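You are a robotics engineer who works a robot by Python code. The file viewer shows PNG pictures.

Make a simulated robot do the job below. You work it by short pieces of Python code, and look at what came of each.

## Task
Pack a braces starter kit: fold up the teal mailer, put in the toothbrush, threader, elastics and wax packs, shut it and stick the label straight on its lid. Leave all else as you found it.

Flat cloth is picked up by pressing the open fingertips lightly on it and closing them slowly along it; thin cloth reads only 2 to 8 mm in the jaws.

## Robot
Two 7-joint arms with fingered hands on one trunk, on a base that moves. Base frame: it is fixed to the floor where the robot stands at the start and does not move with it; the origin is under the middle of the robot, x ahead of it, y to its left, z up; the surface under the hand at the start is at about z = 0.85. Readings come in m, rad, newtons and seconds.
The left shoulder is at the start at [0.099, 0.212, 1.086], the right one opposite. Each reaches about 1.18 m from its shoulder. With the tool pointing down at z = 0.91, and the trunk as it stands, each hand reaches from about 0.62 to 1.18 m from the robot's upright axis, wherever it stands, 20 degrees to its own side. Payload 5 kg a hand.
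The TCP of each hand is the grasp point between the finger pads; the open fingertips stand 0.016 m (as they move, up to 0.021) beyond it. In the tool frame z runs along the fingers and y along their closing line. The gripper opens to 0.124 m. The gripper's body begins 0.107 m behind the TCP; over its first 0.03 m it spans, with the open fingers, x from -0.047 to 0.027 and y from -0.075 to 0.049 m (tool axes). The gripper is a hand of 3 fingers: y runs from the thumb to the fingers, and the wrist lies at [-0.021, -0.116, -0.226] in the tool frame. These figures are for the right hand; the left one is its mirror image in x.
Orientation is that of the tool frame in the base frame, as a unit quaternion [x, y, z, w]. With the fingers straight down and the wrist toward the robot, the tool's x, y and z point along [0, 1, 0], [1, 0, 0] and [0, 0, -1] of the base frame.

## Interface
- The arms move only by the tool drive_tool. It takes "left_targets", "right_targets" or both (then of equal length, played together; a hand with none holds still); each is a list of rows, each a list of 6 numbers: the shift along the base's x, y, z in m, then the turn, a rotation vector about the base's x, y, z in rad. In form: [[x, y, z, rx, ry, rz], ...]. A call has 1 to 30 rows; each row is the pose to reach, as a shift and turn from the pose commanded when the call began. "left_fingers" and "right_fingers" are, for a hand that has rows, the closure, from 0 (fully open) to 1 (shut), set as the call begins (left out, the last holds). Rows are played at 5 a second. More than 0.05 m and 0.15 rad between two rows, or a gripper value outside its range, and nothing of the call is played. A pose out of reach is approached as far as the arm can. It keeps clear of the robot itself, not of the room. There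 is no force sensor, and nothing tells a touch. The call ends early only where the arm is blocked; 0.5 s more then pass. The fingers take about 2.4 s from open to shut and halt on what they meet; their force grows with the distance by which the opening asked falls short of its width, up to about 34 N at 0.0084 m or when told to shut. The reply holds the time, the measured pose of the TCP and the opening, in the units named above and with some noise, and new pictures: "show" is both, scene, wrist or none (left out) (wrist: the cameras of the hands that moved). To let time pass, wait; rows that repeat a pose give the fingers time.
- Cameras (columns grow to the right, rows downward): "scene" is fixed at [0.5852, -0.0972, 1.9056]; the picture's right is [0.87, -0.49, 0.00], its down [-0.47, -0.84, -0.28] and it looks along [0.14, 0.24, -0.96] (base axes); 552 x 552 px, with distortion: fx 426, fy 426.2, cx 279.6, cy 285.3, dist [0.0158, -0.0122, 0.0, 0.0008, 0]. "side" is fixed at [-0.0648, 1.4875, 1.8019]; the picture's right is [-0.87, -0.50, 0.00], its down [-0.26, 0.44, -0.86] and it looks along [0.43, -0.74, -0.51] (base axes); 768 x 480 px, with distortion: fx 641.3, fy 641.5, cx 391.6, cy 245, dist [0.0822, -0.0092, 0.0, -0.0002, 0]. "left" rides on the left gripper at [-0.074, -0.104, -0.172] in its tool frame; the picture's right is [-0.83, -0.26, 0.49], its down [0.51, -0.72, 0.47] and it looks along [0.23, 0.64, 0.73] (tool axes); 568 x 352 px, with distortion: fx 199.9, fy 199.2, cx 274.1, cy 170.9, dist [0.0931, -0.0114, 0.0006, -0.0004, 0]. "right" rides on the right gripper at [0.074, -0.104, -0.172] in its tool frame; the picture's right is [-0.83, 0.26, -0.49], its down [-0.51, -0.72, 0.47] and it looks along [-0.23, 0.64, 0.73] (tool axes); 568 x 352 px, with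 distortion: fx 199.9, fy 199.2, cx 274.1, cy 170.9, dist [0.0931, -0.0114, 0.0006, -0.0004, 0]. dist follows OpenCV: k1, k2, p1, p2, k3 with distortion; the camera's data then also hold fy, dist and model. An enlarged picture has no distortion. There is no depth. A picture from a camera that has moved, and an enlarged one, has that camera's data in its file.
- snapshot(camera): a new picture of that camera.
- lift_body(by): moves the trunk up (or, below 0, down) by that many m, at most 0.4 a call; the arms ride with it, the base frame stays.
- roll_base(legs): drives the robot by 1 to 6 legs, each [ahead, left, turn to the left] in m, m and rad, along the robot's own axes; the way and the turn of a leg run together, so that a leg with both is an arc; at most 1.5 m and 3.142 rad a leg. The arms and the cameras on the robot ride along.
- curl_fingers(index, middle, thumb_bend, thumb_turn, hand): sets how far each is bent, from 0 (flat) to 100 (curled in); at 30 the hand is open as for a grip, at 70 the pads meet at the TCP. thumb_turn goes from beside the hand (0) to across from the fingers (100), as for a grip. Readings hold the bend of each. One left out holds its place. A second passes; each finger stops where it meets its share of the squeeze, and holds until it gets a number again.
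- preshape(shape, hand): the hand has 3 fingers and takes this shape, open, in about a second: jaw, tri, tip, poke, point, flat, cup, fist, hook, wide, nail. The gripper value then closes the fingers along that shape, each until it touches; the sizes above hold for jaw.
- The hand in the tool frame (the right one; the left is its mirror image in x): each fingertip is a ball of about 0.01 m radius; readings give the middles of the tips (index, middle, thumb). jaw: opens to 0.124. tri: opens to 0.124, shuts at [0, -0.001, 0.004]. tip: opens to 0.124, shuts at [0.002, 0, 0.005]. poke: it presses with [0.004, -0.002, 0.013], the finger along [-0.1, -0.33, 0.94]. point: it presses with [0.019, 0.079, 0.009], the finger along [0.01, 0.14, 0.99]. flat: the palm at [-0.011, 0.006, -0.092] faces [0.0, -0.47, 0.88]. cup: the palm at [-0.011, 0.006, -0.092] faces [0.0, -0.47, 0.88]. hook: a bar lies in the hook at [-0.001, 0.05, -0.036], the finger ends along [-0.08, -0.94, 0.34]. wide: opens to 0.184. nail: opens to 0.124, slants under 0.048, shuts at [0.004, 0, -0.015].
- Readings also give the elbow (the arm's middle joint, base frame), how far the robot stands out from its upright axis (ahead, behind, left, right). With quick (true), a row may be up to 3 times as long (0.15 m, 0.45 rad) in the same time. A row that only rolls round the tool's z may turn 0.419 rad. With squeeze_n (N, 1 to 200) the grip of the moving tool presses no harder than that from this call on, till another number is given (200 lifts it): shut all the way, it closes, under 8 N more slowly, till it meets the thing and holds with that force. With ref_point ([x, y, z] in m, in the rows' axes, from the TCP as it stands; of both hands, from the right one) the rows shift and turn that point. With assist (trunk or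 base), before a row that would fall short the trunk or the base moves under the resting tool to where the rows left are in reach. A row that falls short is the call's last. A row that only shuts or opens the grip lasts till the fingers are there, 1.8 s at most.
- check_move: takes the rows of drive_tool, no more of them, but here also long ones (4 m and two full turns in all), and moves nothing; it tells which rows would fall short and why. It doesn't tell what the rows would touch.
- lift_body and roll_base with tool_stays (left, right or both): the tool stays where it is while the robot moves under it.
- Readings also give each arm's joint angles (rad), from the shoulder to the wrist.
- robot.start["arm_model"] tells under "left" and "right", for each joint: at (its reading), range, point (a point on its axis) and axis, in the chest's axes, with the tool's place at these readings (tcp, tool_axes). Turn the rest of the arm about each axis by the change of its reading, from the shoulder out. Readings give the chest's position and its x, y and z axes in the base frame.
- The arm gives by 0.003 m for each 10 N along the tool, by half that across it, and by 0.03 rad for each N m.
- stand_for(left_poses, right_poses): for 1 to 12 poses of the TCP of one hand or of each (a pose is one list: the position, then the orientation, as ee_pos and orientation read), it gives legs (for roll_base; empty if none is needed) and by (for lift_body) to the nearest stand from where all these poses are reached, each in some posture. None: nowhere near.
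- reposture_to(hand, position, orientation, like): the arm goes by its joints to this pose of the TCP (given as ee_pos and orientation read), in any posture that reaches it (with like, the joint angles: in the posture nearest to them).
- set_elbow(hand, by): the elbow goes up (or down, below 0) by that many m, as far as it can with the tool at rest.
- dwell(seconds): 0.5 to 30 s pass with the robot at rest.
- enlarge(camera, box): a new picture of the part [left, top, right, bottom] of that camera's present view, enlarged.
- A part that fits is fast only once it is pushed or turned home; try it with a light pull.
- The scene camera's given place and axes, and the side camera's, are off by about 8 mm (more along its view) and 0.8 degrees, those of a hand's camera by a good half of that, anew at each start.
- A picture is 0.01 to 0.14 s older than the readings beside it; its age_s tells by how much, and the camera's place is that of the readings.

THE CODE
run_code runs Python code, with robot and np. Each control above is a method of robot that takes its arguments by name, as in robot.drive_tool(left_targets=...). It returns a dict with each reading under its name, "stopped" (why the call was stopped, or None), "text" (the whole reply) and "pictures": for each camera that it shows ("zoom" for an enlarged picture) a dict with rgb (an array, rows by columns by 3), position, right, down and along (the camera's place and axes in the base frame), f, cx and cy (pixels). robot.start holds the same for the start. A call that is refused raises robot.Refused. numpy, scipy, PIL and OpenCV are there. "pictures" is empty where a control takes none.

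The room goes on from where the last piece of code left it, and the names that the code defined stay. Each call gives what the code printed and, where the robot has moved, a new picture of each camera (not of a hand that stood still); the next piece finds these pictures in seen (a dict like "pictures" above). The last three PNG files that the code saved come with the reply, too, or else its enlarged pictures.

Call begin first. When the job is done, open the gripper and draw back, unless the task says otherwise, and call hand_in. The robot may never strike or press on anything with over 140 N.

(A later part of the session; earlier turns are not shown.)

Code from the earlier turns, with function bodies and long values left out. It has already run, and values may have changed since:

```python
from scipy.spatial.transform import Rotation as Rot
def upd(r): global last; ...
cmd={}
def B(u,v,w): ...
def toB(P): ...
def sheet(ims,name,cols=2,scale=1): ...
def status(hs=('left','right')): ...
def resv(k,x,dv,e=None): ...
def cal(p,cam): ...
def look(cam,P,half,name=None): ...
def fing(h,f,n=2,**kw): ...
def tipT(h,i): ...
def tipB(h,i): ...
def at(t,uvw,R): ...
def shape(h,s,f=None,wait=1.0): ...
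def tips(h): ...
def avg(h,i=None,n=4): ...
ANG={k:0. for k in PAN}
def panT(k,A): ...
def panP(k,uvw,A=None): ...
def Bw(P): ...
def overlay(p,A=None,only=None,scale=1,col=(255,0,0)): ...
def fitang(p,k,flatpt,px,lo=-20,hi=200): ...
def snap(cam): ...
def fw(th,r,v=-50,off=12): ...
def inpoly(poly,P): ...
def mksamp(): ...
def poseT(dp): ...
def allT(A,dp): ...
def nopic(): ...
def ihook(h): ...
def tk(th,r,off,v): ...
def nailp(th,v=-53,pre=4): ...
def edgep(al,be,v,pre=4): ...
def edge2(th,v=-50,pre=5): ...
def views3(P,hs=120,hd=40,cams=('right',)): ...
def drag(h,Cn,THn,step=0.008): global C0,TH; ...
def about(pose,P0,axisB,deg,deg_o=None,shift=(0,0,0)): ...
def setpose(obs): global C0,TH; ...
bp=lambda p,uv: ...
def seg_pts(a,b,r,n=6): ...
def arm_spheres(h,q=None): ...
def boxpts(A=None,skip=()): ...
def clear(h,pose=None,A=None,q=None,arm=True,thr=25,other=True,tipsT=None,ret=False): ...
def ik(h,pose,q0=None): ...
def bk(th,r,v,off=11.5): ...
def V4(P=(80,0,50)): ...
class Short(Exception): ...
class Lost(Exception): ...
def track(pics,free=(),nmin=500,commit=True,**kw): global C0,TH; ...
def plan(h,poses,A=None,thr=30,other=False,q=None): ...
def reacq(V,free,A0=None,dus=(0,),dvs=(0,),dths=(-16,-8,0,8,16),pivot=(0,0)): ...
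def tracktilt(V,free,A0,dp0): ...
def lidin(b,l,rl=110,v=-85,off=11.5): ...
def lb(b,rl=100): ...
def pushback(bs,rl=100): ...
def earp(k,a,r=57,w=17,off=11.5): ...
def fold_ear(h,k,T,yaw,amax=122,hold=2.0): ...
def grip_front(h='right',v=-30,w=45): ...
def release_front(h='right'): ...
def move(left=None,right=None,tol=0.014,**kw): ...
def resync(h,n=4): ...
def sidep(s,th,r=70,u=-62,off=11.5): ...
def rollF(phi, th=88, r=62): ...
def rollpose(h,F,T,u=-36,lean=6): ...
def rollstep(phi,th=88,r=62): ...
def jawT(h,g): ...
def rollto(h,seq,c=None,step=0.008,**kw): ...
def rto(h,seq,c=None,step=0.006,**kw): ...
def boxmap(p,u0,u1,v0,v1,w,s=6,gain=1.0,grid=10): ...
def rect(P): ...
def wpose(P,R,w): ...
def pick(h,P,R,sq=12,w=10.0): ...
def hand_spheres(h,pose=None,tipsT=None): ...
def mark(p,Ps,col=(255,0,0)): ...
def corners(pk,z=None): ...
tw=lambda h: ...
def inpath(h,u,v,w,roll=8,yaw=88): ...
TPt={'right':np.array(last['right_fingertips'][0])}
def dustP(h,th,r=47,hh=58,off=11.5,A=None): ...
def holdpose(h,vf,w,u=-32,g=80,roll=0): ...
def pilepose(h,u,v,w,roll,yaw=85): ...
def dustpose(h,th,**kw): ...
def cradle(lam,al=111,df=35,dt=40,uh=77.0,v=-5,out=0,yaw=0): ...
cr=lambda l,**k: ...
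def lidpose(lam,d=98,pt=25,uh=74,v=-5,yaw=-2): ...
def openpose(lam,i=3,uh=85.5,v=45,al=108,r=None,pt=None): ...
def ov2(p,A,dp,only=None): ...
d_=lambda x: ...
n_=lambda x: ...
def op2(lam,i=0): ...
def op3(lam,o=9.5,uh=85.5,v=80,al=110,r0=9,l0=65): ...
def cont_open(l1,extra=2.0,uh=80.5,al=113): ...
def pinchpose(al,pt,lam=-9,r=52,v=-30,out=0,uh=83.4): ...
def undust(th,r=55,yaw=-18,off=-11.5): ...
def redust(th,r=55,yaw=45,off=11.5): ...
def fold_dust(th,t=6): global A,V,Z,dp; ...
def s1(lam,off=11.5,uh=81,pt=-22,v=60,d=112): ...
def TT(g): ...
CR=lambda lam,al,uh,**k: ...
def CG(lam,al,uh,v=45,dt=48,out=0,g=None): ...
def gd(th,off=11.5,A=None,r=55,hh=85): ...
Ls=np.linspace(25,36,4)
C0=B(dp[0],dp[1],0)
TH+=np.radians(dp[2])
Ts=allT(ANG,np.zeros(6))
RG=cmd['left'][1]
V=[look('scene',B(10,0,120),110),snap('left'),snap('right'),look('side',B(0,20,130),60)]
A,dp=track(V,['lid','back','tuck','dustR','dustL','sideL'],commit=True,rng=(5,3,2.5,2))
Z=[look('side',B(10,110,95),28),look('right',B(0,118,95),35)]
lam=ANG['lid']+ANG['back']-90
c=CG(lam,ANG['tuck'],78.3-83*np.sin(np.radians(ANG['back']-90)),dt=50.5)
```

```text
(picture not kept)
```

```python
move(left=at(TPt['left'],(-2,127,82.5),RG),step=0.002,hold=1); tips('left')
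def swing(dl,uh=80,sh=(0,0),step=0.004):
    p,R=cmd['right']; H=B(uh,0,84.4); ax=-(B(0,1000,0)-C0); n=max(1,int(abs(dl)/3)); S=B(sh[0],0,sh[1])-C0
    Ws=[]
    for j in range(1,n+1):
        dR=Rot.from_rotvec(ax*np.radians(dl*j/n)); Ws.append((H+dR.apply(p-H)+S*j/n,dR*R))
    move(right=Ws,step=step,rstep=0.03,hold=1); status(['left'])
def chk(A0,dp0=None,free=('lid','back','tuck','dustR','dustL')):
    global V,A,dp
    V=[look('scene',B(0,0,110),100),snap('left'),snap('right'),look('side',B(-10,20,110),55)]
    A,dp=track(V,list(free),commit=False,A0=dict(ANG,**A0),dp0=dp0)
    print('lam',round(A['lid']+A['back']-90,1),'tuck tip',np.round(panP('tuck',[[384.5,0,1.5]],A)[0],1),'front top',np.round(panP('front',[[-159.3,50,3]],A)[0],1))
    sheet([ov2(v,A,dp,['lid','tuck','front','back','dustR','dustL']) for v in V[:3]]+[V[3]],'v.png',2); nopic()
swing(12); chk(dict(lid=ANG['lid']+11,back=ANG['back']+1))
```

```text
L B [  7.2 190.9  42.8] err [-0.7 -1.2  4.5] rot [-0.018  0.006  0.003] gap 0.0 q [ 1.01  0.87 -0.72  1.46  2.27 -1.15 -1.46] elbow [-438.  513.  186.]
left tips [[-1.9, 125.8, 90.4], [14.3, 241.1, 93.6], [-14.2, 177.1, 91.5]] bend [27.0, 100.0, 99.0, 87.0]
R B [-22.7  45.  170.6] err [0.1 0.6 0.4] rot [0.001 0.003 0.003] gap 0.0543 q [ 2.03  0.43 -1.79  2.1   0.7  -1.55  1.82] elbow [-145. -413.  456.]
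L B [  7.6 191.   41.5] err [-0.3 -1.1  3.2] rot [-0.016  0.007  0.   ] gap 0.0 q [ 1.02  0.87 -0.72  1.46  2.27 -1.14 -1.46] elbow [-438.  513.  186.]
dp [ 1.7 -1.8  0.1  0.   0.   0. ] {'lid': (40.1, 0.2), 'back': (90.5, 0.2), 'tuck': (97.8, 0.3), 'dustR': (90.2, 0.7), 'dustL': (93.9, 0.4)} n 553 med 0.79
lam 40.6 tuck tip [-68.7   0.  139.6] front top [-77.4  50.   82.5]
at 1650 s; pictures: scene, right, left, side, v.png, n.png
```

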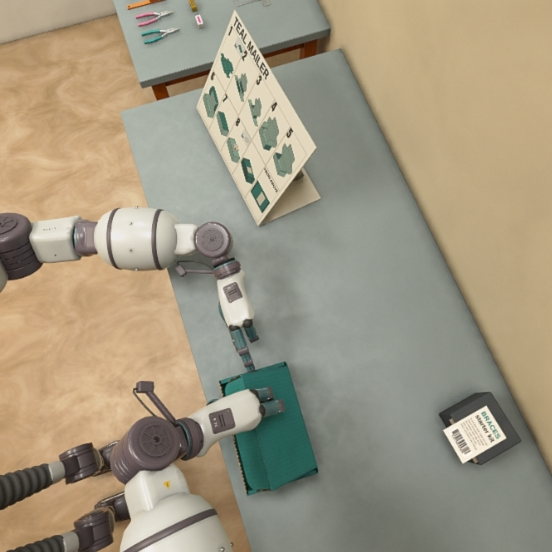

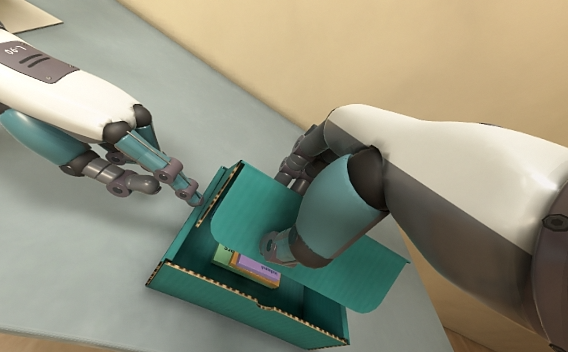

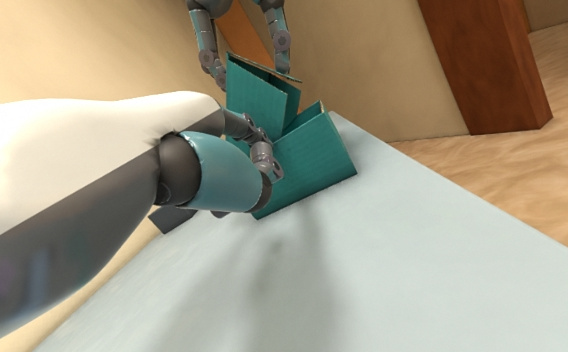

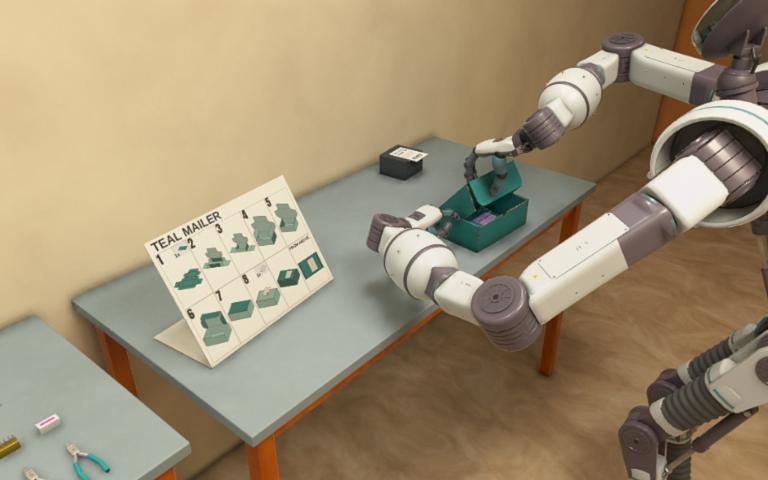

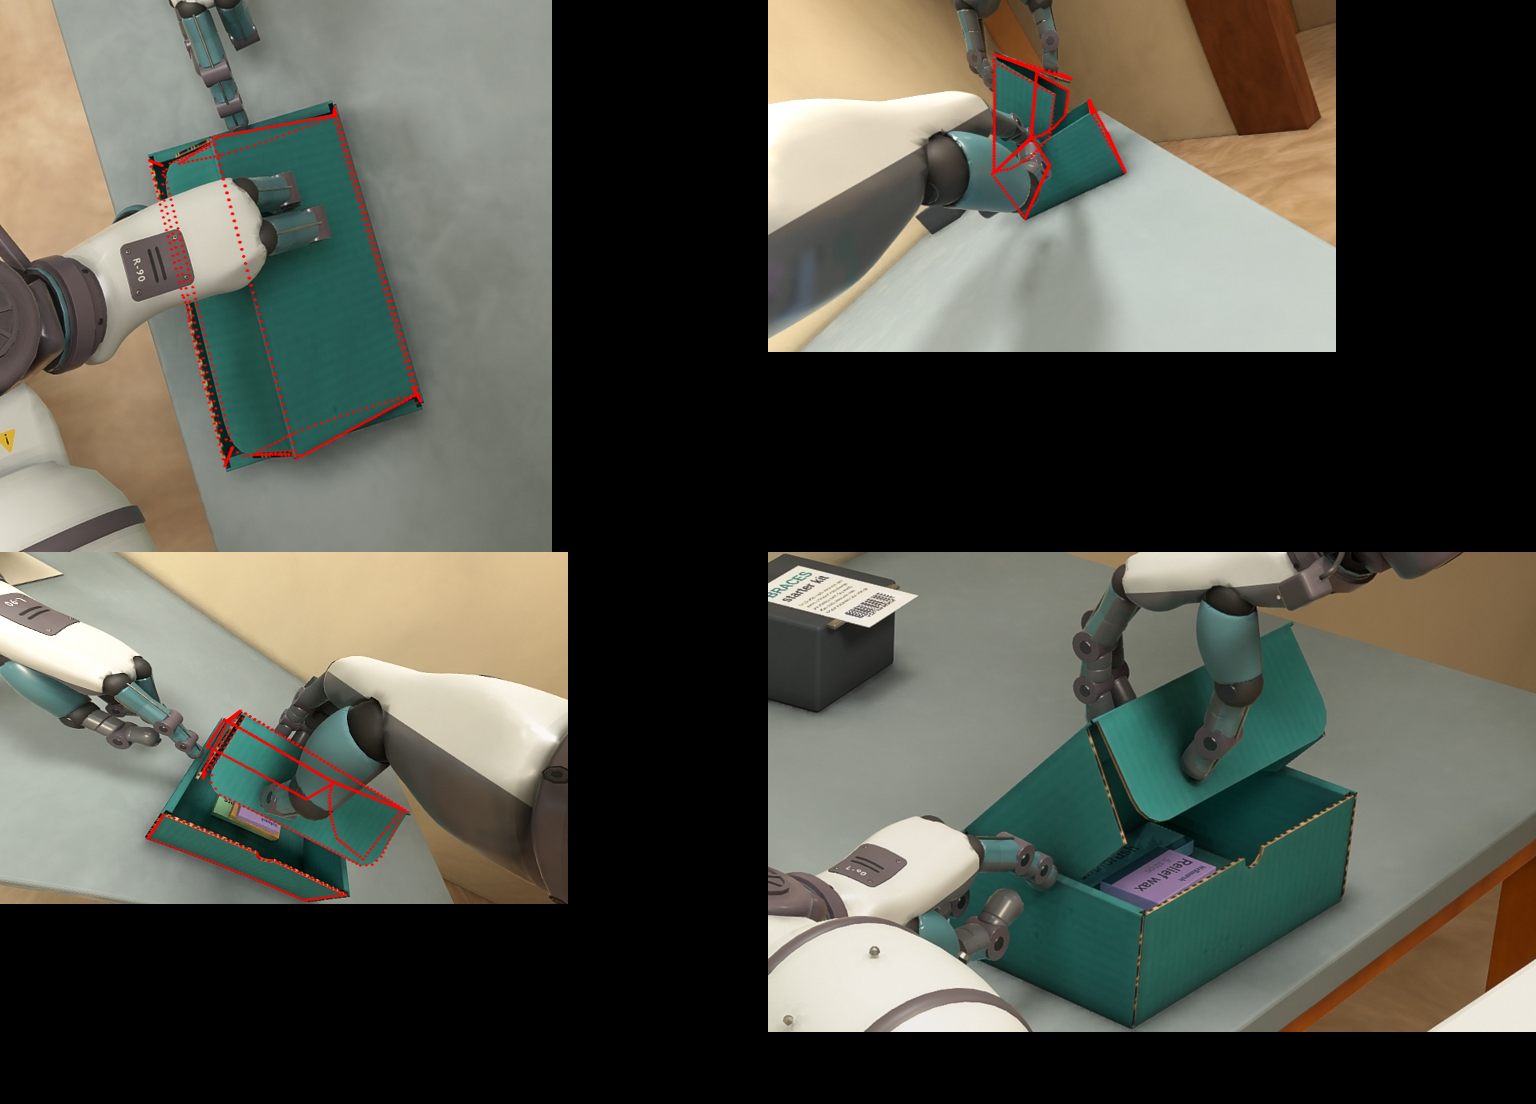

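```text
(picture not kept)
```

```python
C0=B(dp[0],dp[1],0); TH+=np.radians(dp[2]); ANG.update(A)
swing(14,uh=78,sh=(4,0)); chk(dict(lid=ANG['lid']+15.5,back=ANG['back']-1.5,tuck=100),free=('lid','back','tuck','front'))
sheet([look('right',B(-76,70,90),40),look('left',B(-76,90,90),35),look('side',B(-76,70,90),25),look('scene',B(-76,-70,90),30)],'w.png',2); nopic()
```

```text
R B [-39.   46.7 141.9] err [-0.7  0.4 -0.9] rot [-0.005 -0.     0.002] gap 0.0539 q [ 1.98  0.38 -1.92  2.19  0.37 -1.7   1.97] elbow [-138. -384.  431.]
L B [  6.1 192.5  41.4] err [-0.3 -1.5  3.1] rot [-0.014  0.005  0.003] gap 0.119 q [ 1.02  0.87 -0.72  1.47  2.27 -1.14 -1.45] elbow [-436.  518.  186.]
dp [-2.7  3.6  0.3  0.   0.   0. ] {'lid': (55.6, 0.3), 'back': (88.6, 0.2), 'tuck': (101.6, 0.3), 'front': (92.1, 0.2)} n 457 med 0.56
lam 54.2 tuck tip [-70.3   0.  101.3] front top [-73.8  50.   82.4]
at 1653 s; pictures: scene, right, left, side, v.png, w.png, n.png
```

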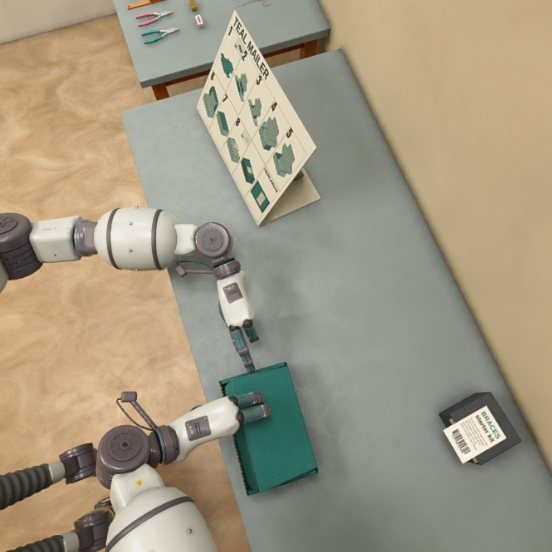

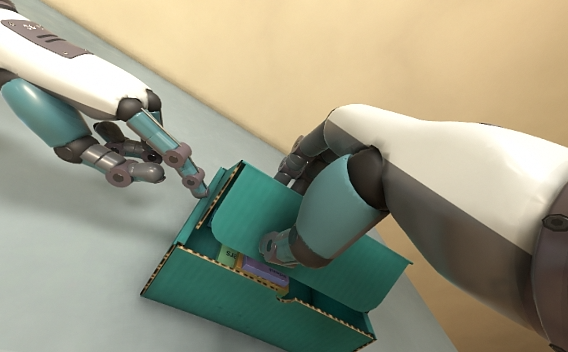

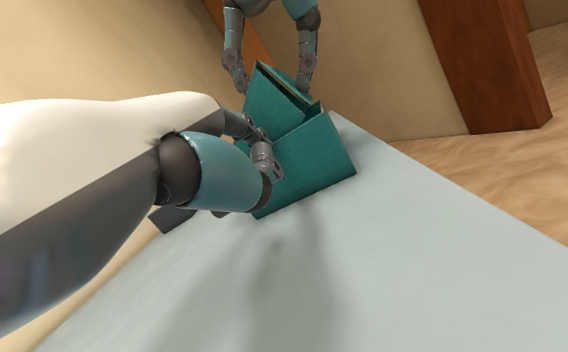

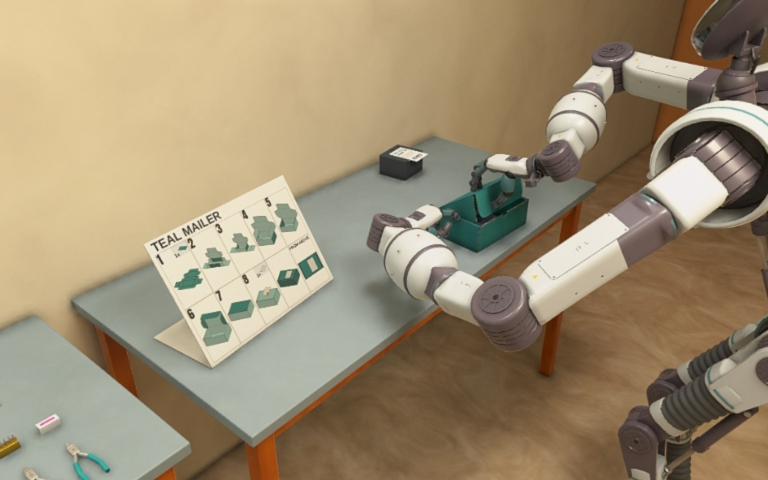

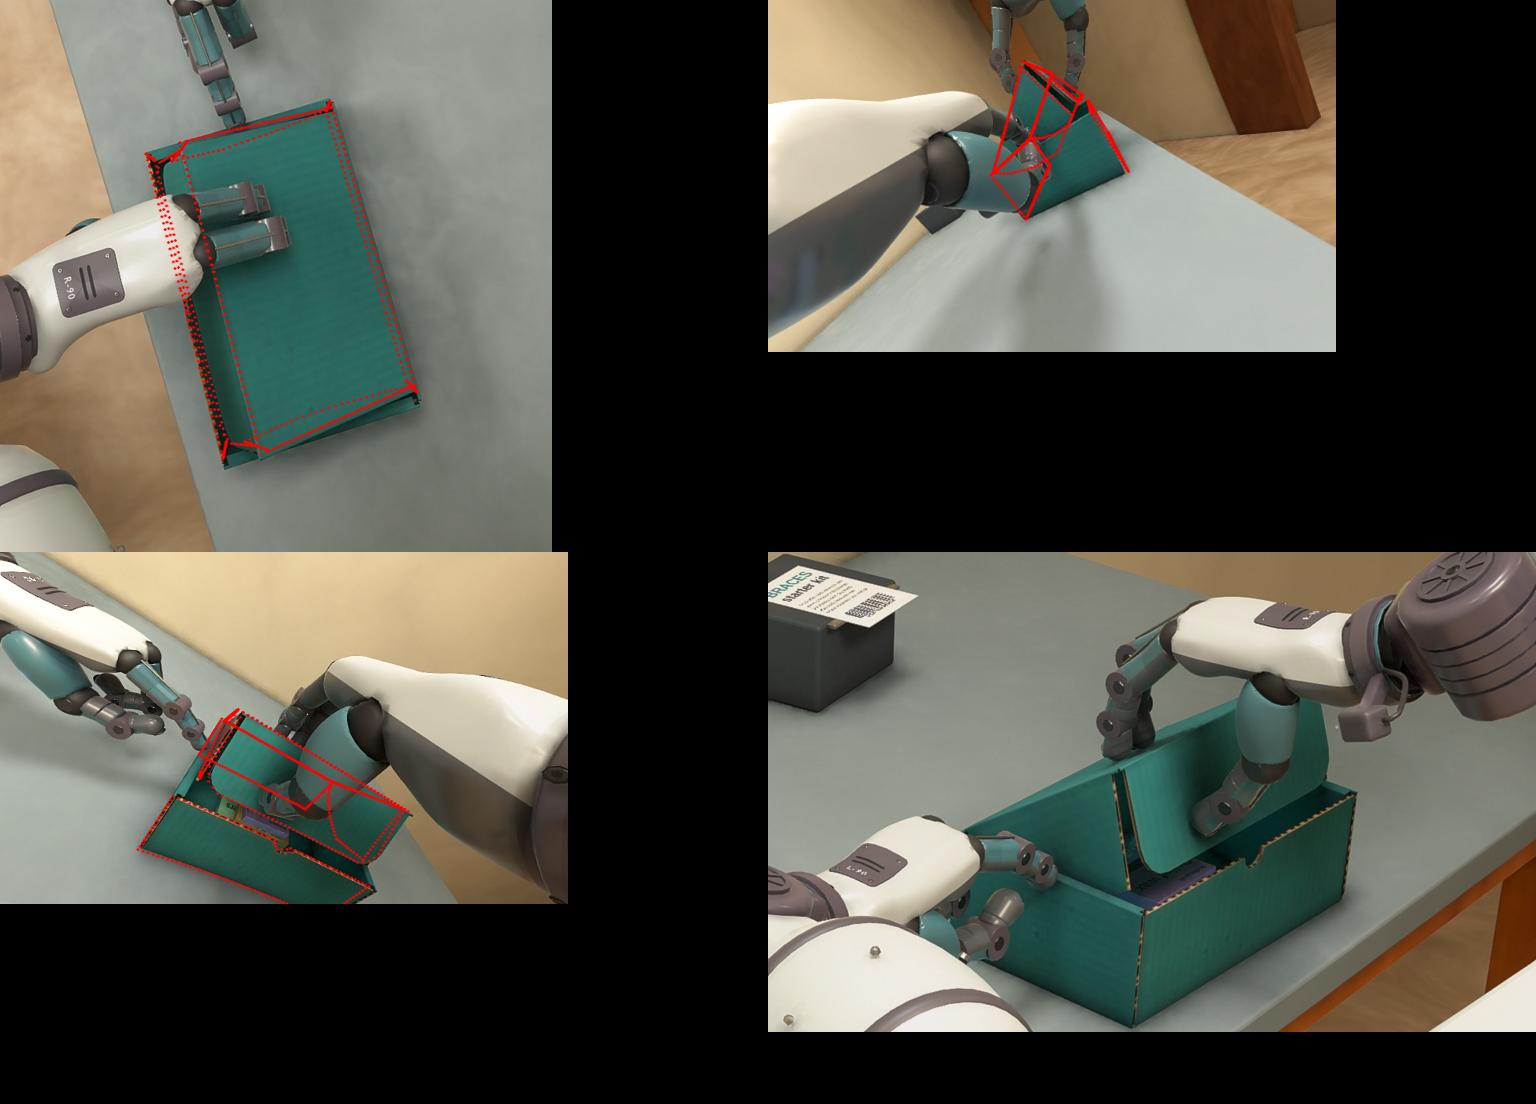

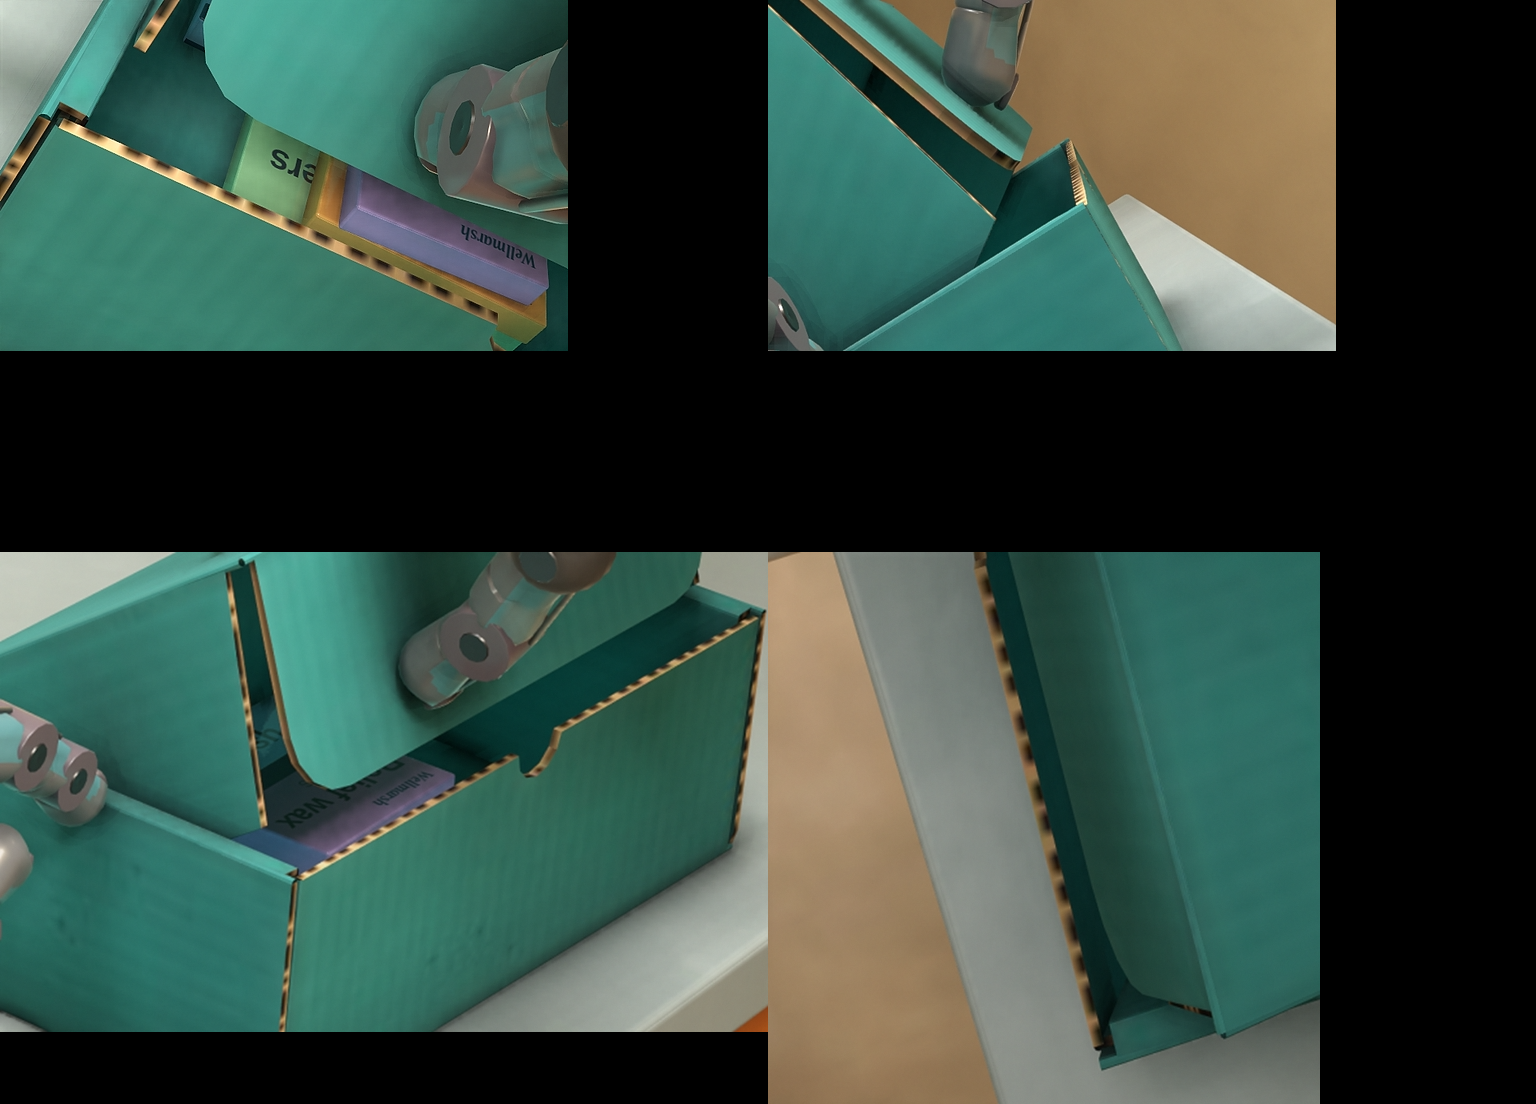

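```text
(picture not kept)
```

```python
swing(10,uh=80,sh=(-1,0)); tips('right'); chk(dict(lid=ANG['lid']+25.5,back=88.6,tuck=101),dp0=dp,free=('lid','back','tuck','front'))
sheet([look('right',B(-76,70,90),40),look('left',B(-76,90,90),35),look('side',B(-76,70,90),25),look('scene',B(-76,-70,90),30)],'w.png',2); nopic()
```

```text
R B [-47.1  46.7 122. ] err [0.5 0.4 0.6] rot [-0.003  0.005  0.003] gap 0.0541 q [ 1.94  0.32 -2.04  2.19  0.14 -1.82  2.06] elbow [-137. -362.  406.]
L B [  6.2 192.5  41.5] err [-0.2 -1.5  3.2] rot [-0.014  0.007  0.002] gap 0.119 q [ 1.02  0.87 -0.72  1.46  2.27 -1.14 -1.46] elbow [-437.  518.  189.]
right tips [[-13.7, 54.5, 139.0], [-13.8, 31.3, 138.4], [-75.9, 47.2, 96.5]] bend [52.0, 53.0, 53.0, 100.0]
dp [-4.2  4.8  0.   0.   0.   0. ] {'lid': (61.1, 0.5), 'back': (91.6, 0.3), 'tuck': (105.0, 0.4), 'front': (93.1, 0.2)} n 395 med 0.6
lam 62.8 tuck tip [-71.1   0.   77.7] front top [-72.4  50.   82.3]
at 1655 s; pictures: scene, right, side, v.png, w.png, n.png
```

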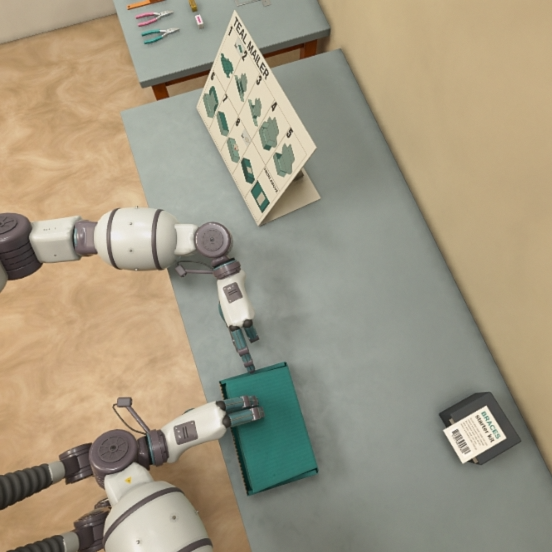

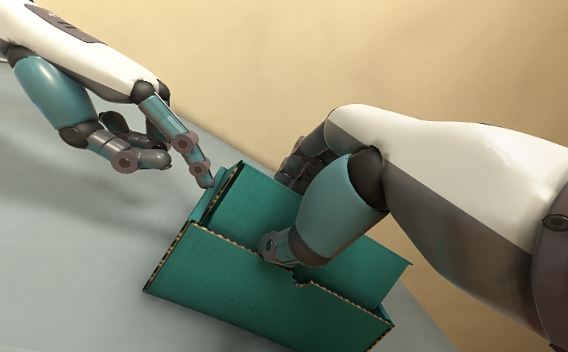

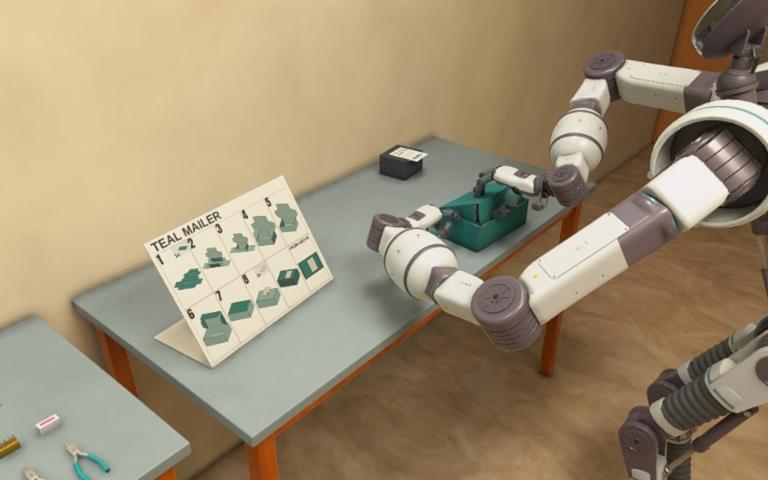

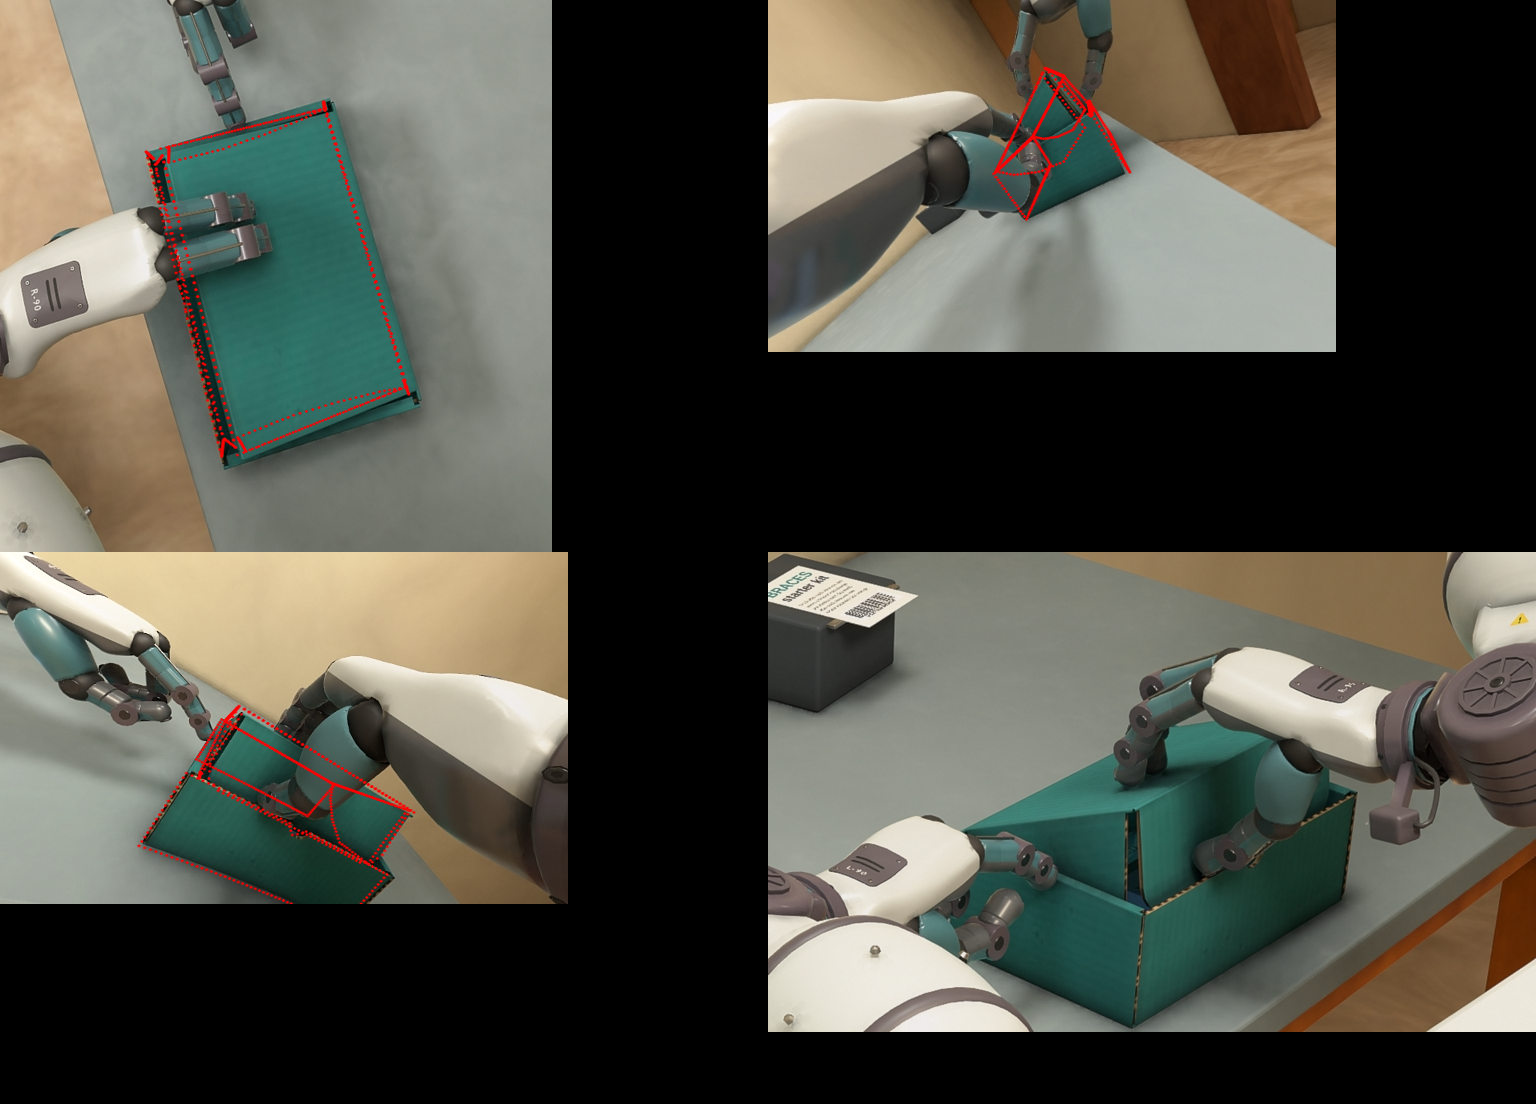

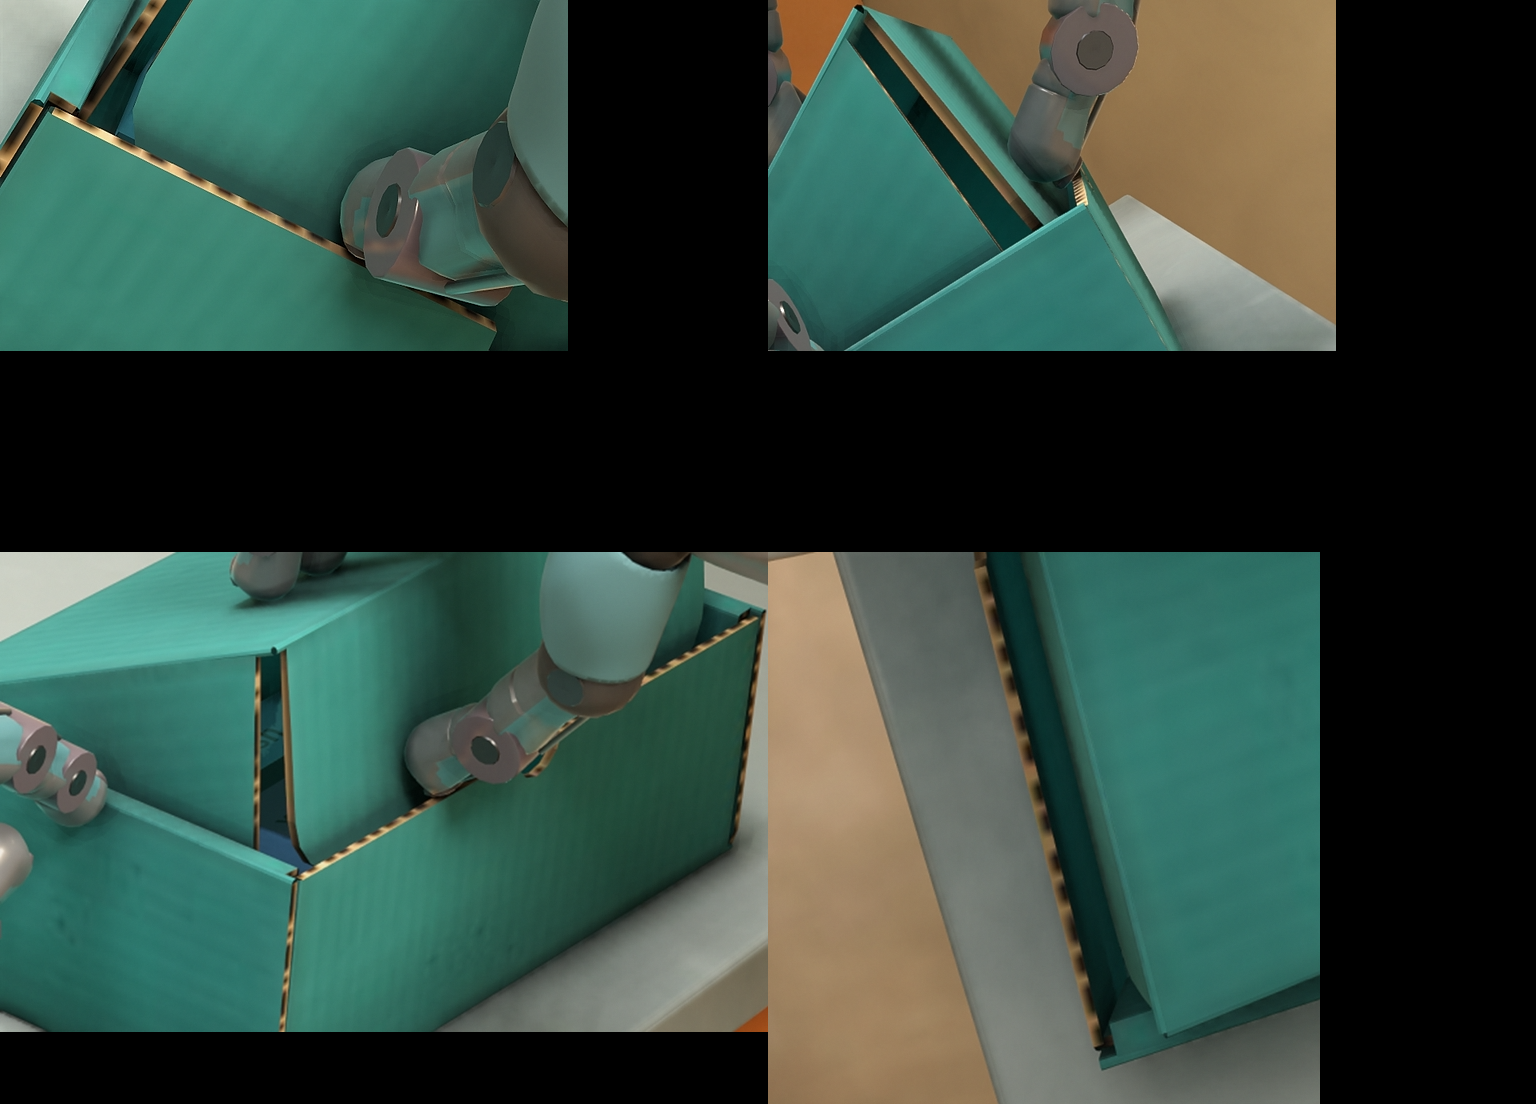

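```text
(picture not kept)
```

```python
fRc=(tipT('right',0)+tipT('right',1))/2; p,R=cmd['right']; F0=toB(p+R.apply(fRc)); print(F0,fRc)
Hh=np.array([79,84.4]); e=F0[[0,2]]-Hh; rad=np.linalg.norm(e); a0=np.degrees(np.arctan2(-e[0],e[1])); print(rad,a0)
ax=(B(0,1000,0)-C0)
def fin(dl,dpt,dr=0):
    P=Hh+(rad+dr)*d_(a0+dl); return at(fRc,(P[0],F0[1],P[1]),Rot.from_rotvec(ax*np.radians(dpt))*R)
move(right=[fin(0.8,5),fin(2,10),fin(4,17),fin(7,26)],step=0.004,rstep=0.04,hold=1); tips('right')
move(left=[at(TPt['left'],(-2,130,98),RG),at(TPt['left'],(-2,185,125),RG)],step=0.005,hold=1,quiet=True)
chk(dict(lid=72,back=89,tuck=98,front=90),dp0=[0,0,0,0,0,0],free=('lid','back','tuck','front'))
```

```text
[-14.3089  42.2702 138.2084] [-0.0041  0.0369  0.0053]
107.71211665212496 60.02929016720797
R B [-57.2  46.6 125.2] err [ 0.3  0.3 -0.7] rot [-0.003 -0.004  0.001] gap 0.0546 q [ 1.97  0.41 -1.83  2.14  0.65 -1.58  1.88] elbow [-144. -403.  429.]
right tips [[-19.7, 56.2, 126.5], [-21.1, 30.2, 127.1], [-94.3, 46.0, 116.1]] bend [52.0, 53.0, 52.0, 100.0]
dp [-2.1  1.9 -0.1  0.   0.   0. ] {'lid': (70.4, 0.6), 'back': (92.6, 0.3), 'tuck': (102.1, 0.9), 'front': (92.2, 0.1)} n 398 med 0.5
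lam 73.0 tuck tip [-72.8   0.   52. ] front top [-73.7  50.   82.4]
at 1662 s; pictures: scene, right, left, side, v.png, n.png
```

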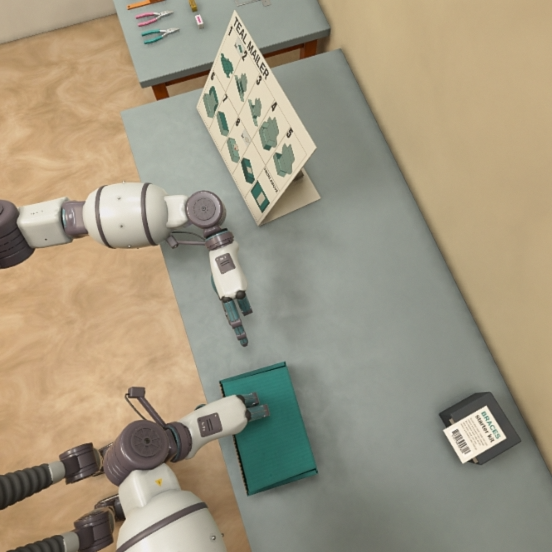

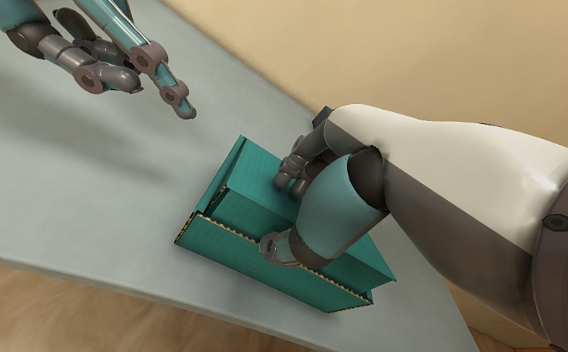

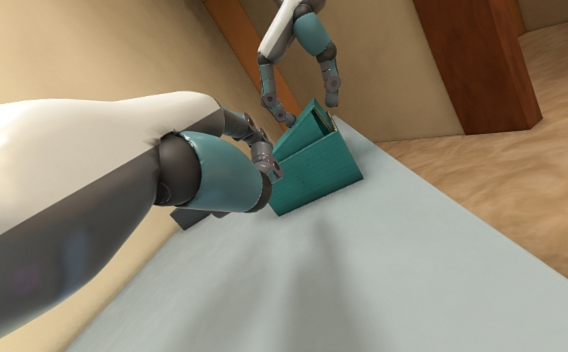

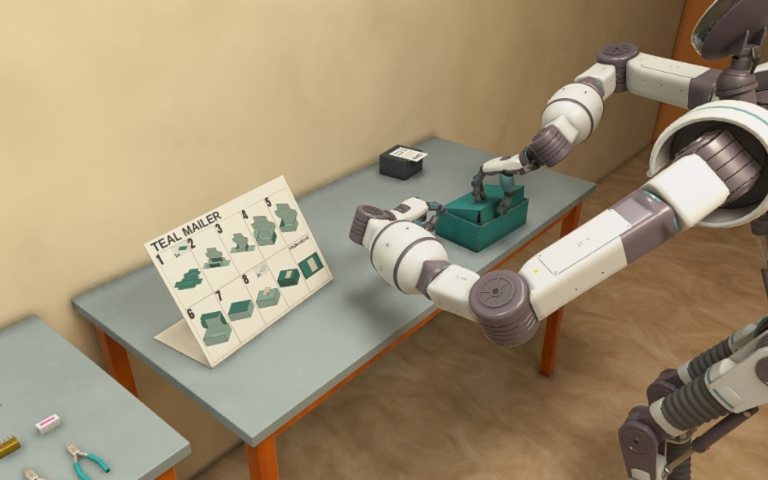

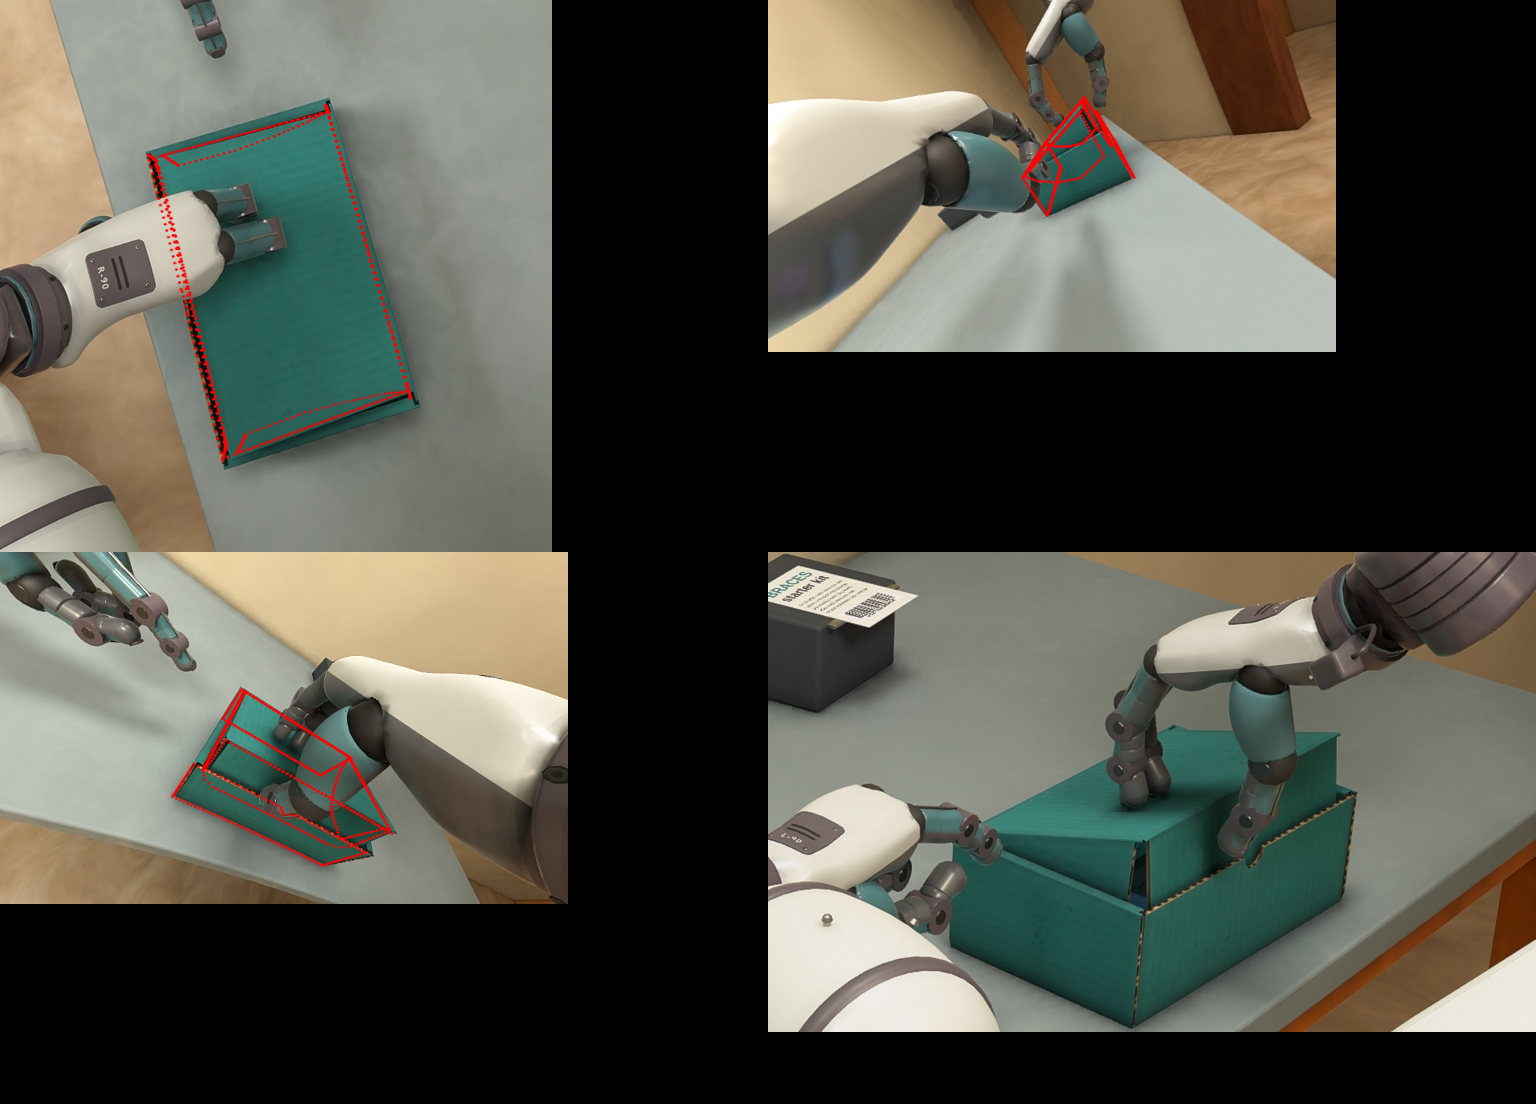

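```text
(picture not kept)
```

```python
Rp=Rot.from_rotvec(ax*np.radians(3))*cmd['right'][1]
move(right=[at(fRc,(-23,F0[1],112),Rp),at(fRc,(-25,F0[1],100),Rp),at(fRc,(-25,F0[1],94),Rp)],step=0.003,rstep=0.03,hold=2); tips('right')
chk(dict(lid=88,back=92.5,tuck=90,front=91),dp0=dp,free=('lid','back','front')); Z=[V[3],V[2]]
upd(robot.dwell(seconds=8))
move(right=[at(fRc,(-25,F0[1],112),Rp),at(fRc,(-25,F0[1],150),Rp)],step=0.004,hold=2,quiet=True); upd(robot.dwell(seconds=3))
chk(dict(lid=86,back=92.5,tuck=90,front=91),dp0=dp,free=('lid','back','front'))
sheet(Z+[V[3],V[2]],'v.png',2); nopic()
```

```text
R B [-62.8  46.8  96.5] err [-0.5  0.6  1.1] rot [-0.003 -0.002  0.003] gap 0.0536 q [ 1.93  0.41 -1.84  2.12  0.66 -1.55  1.87] elbow [-144. -402.  410.]
right tips [[-26.3, 55.1, 95.6], [-27.0, 31.2, 95.8], [-100.3, 46.2, 89.4]] bend [53.0, 53.0, 52.0, 100.0]
dp [-0.6 -0.4  0.   0.   0.   0. ] {'lid': (84.4, 0.2), 'back': (97.8, 0.1), 'front': (91.0, 0.1)} n 474 med 0.4
lam 92.2 tuck tip [-77.2   0.    2.3] front top [-75.4  50.   82.5]
dp [-0.2 -0.5  0.1  0.   0.   0. ] {'lid': (83.2, 0.2), 'back': (98.4, 0.1), 'front': (90.8, 0.1)} n 498 med 0.35
lam 91.6 tuck tip [-78.9   0.    3.5] front top [-75.7  50.   82.5]
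at 1680 s; pictures: scene, right, side, v.png, n.png
```

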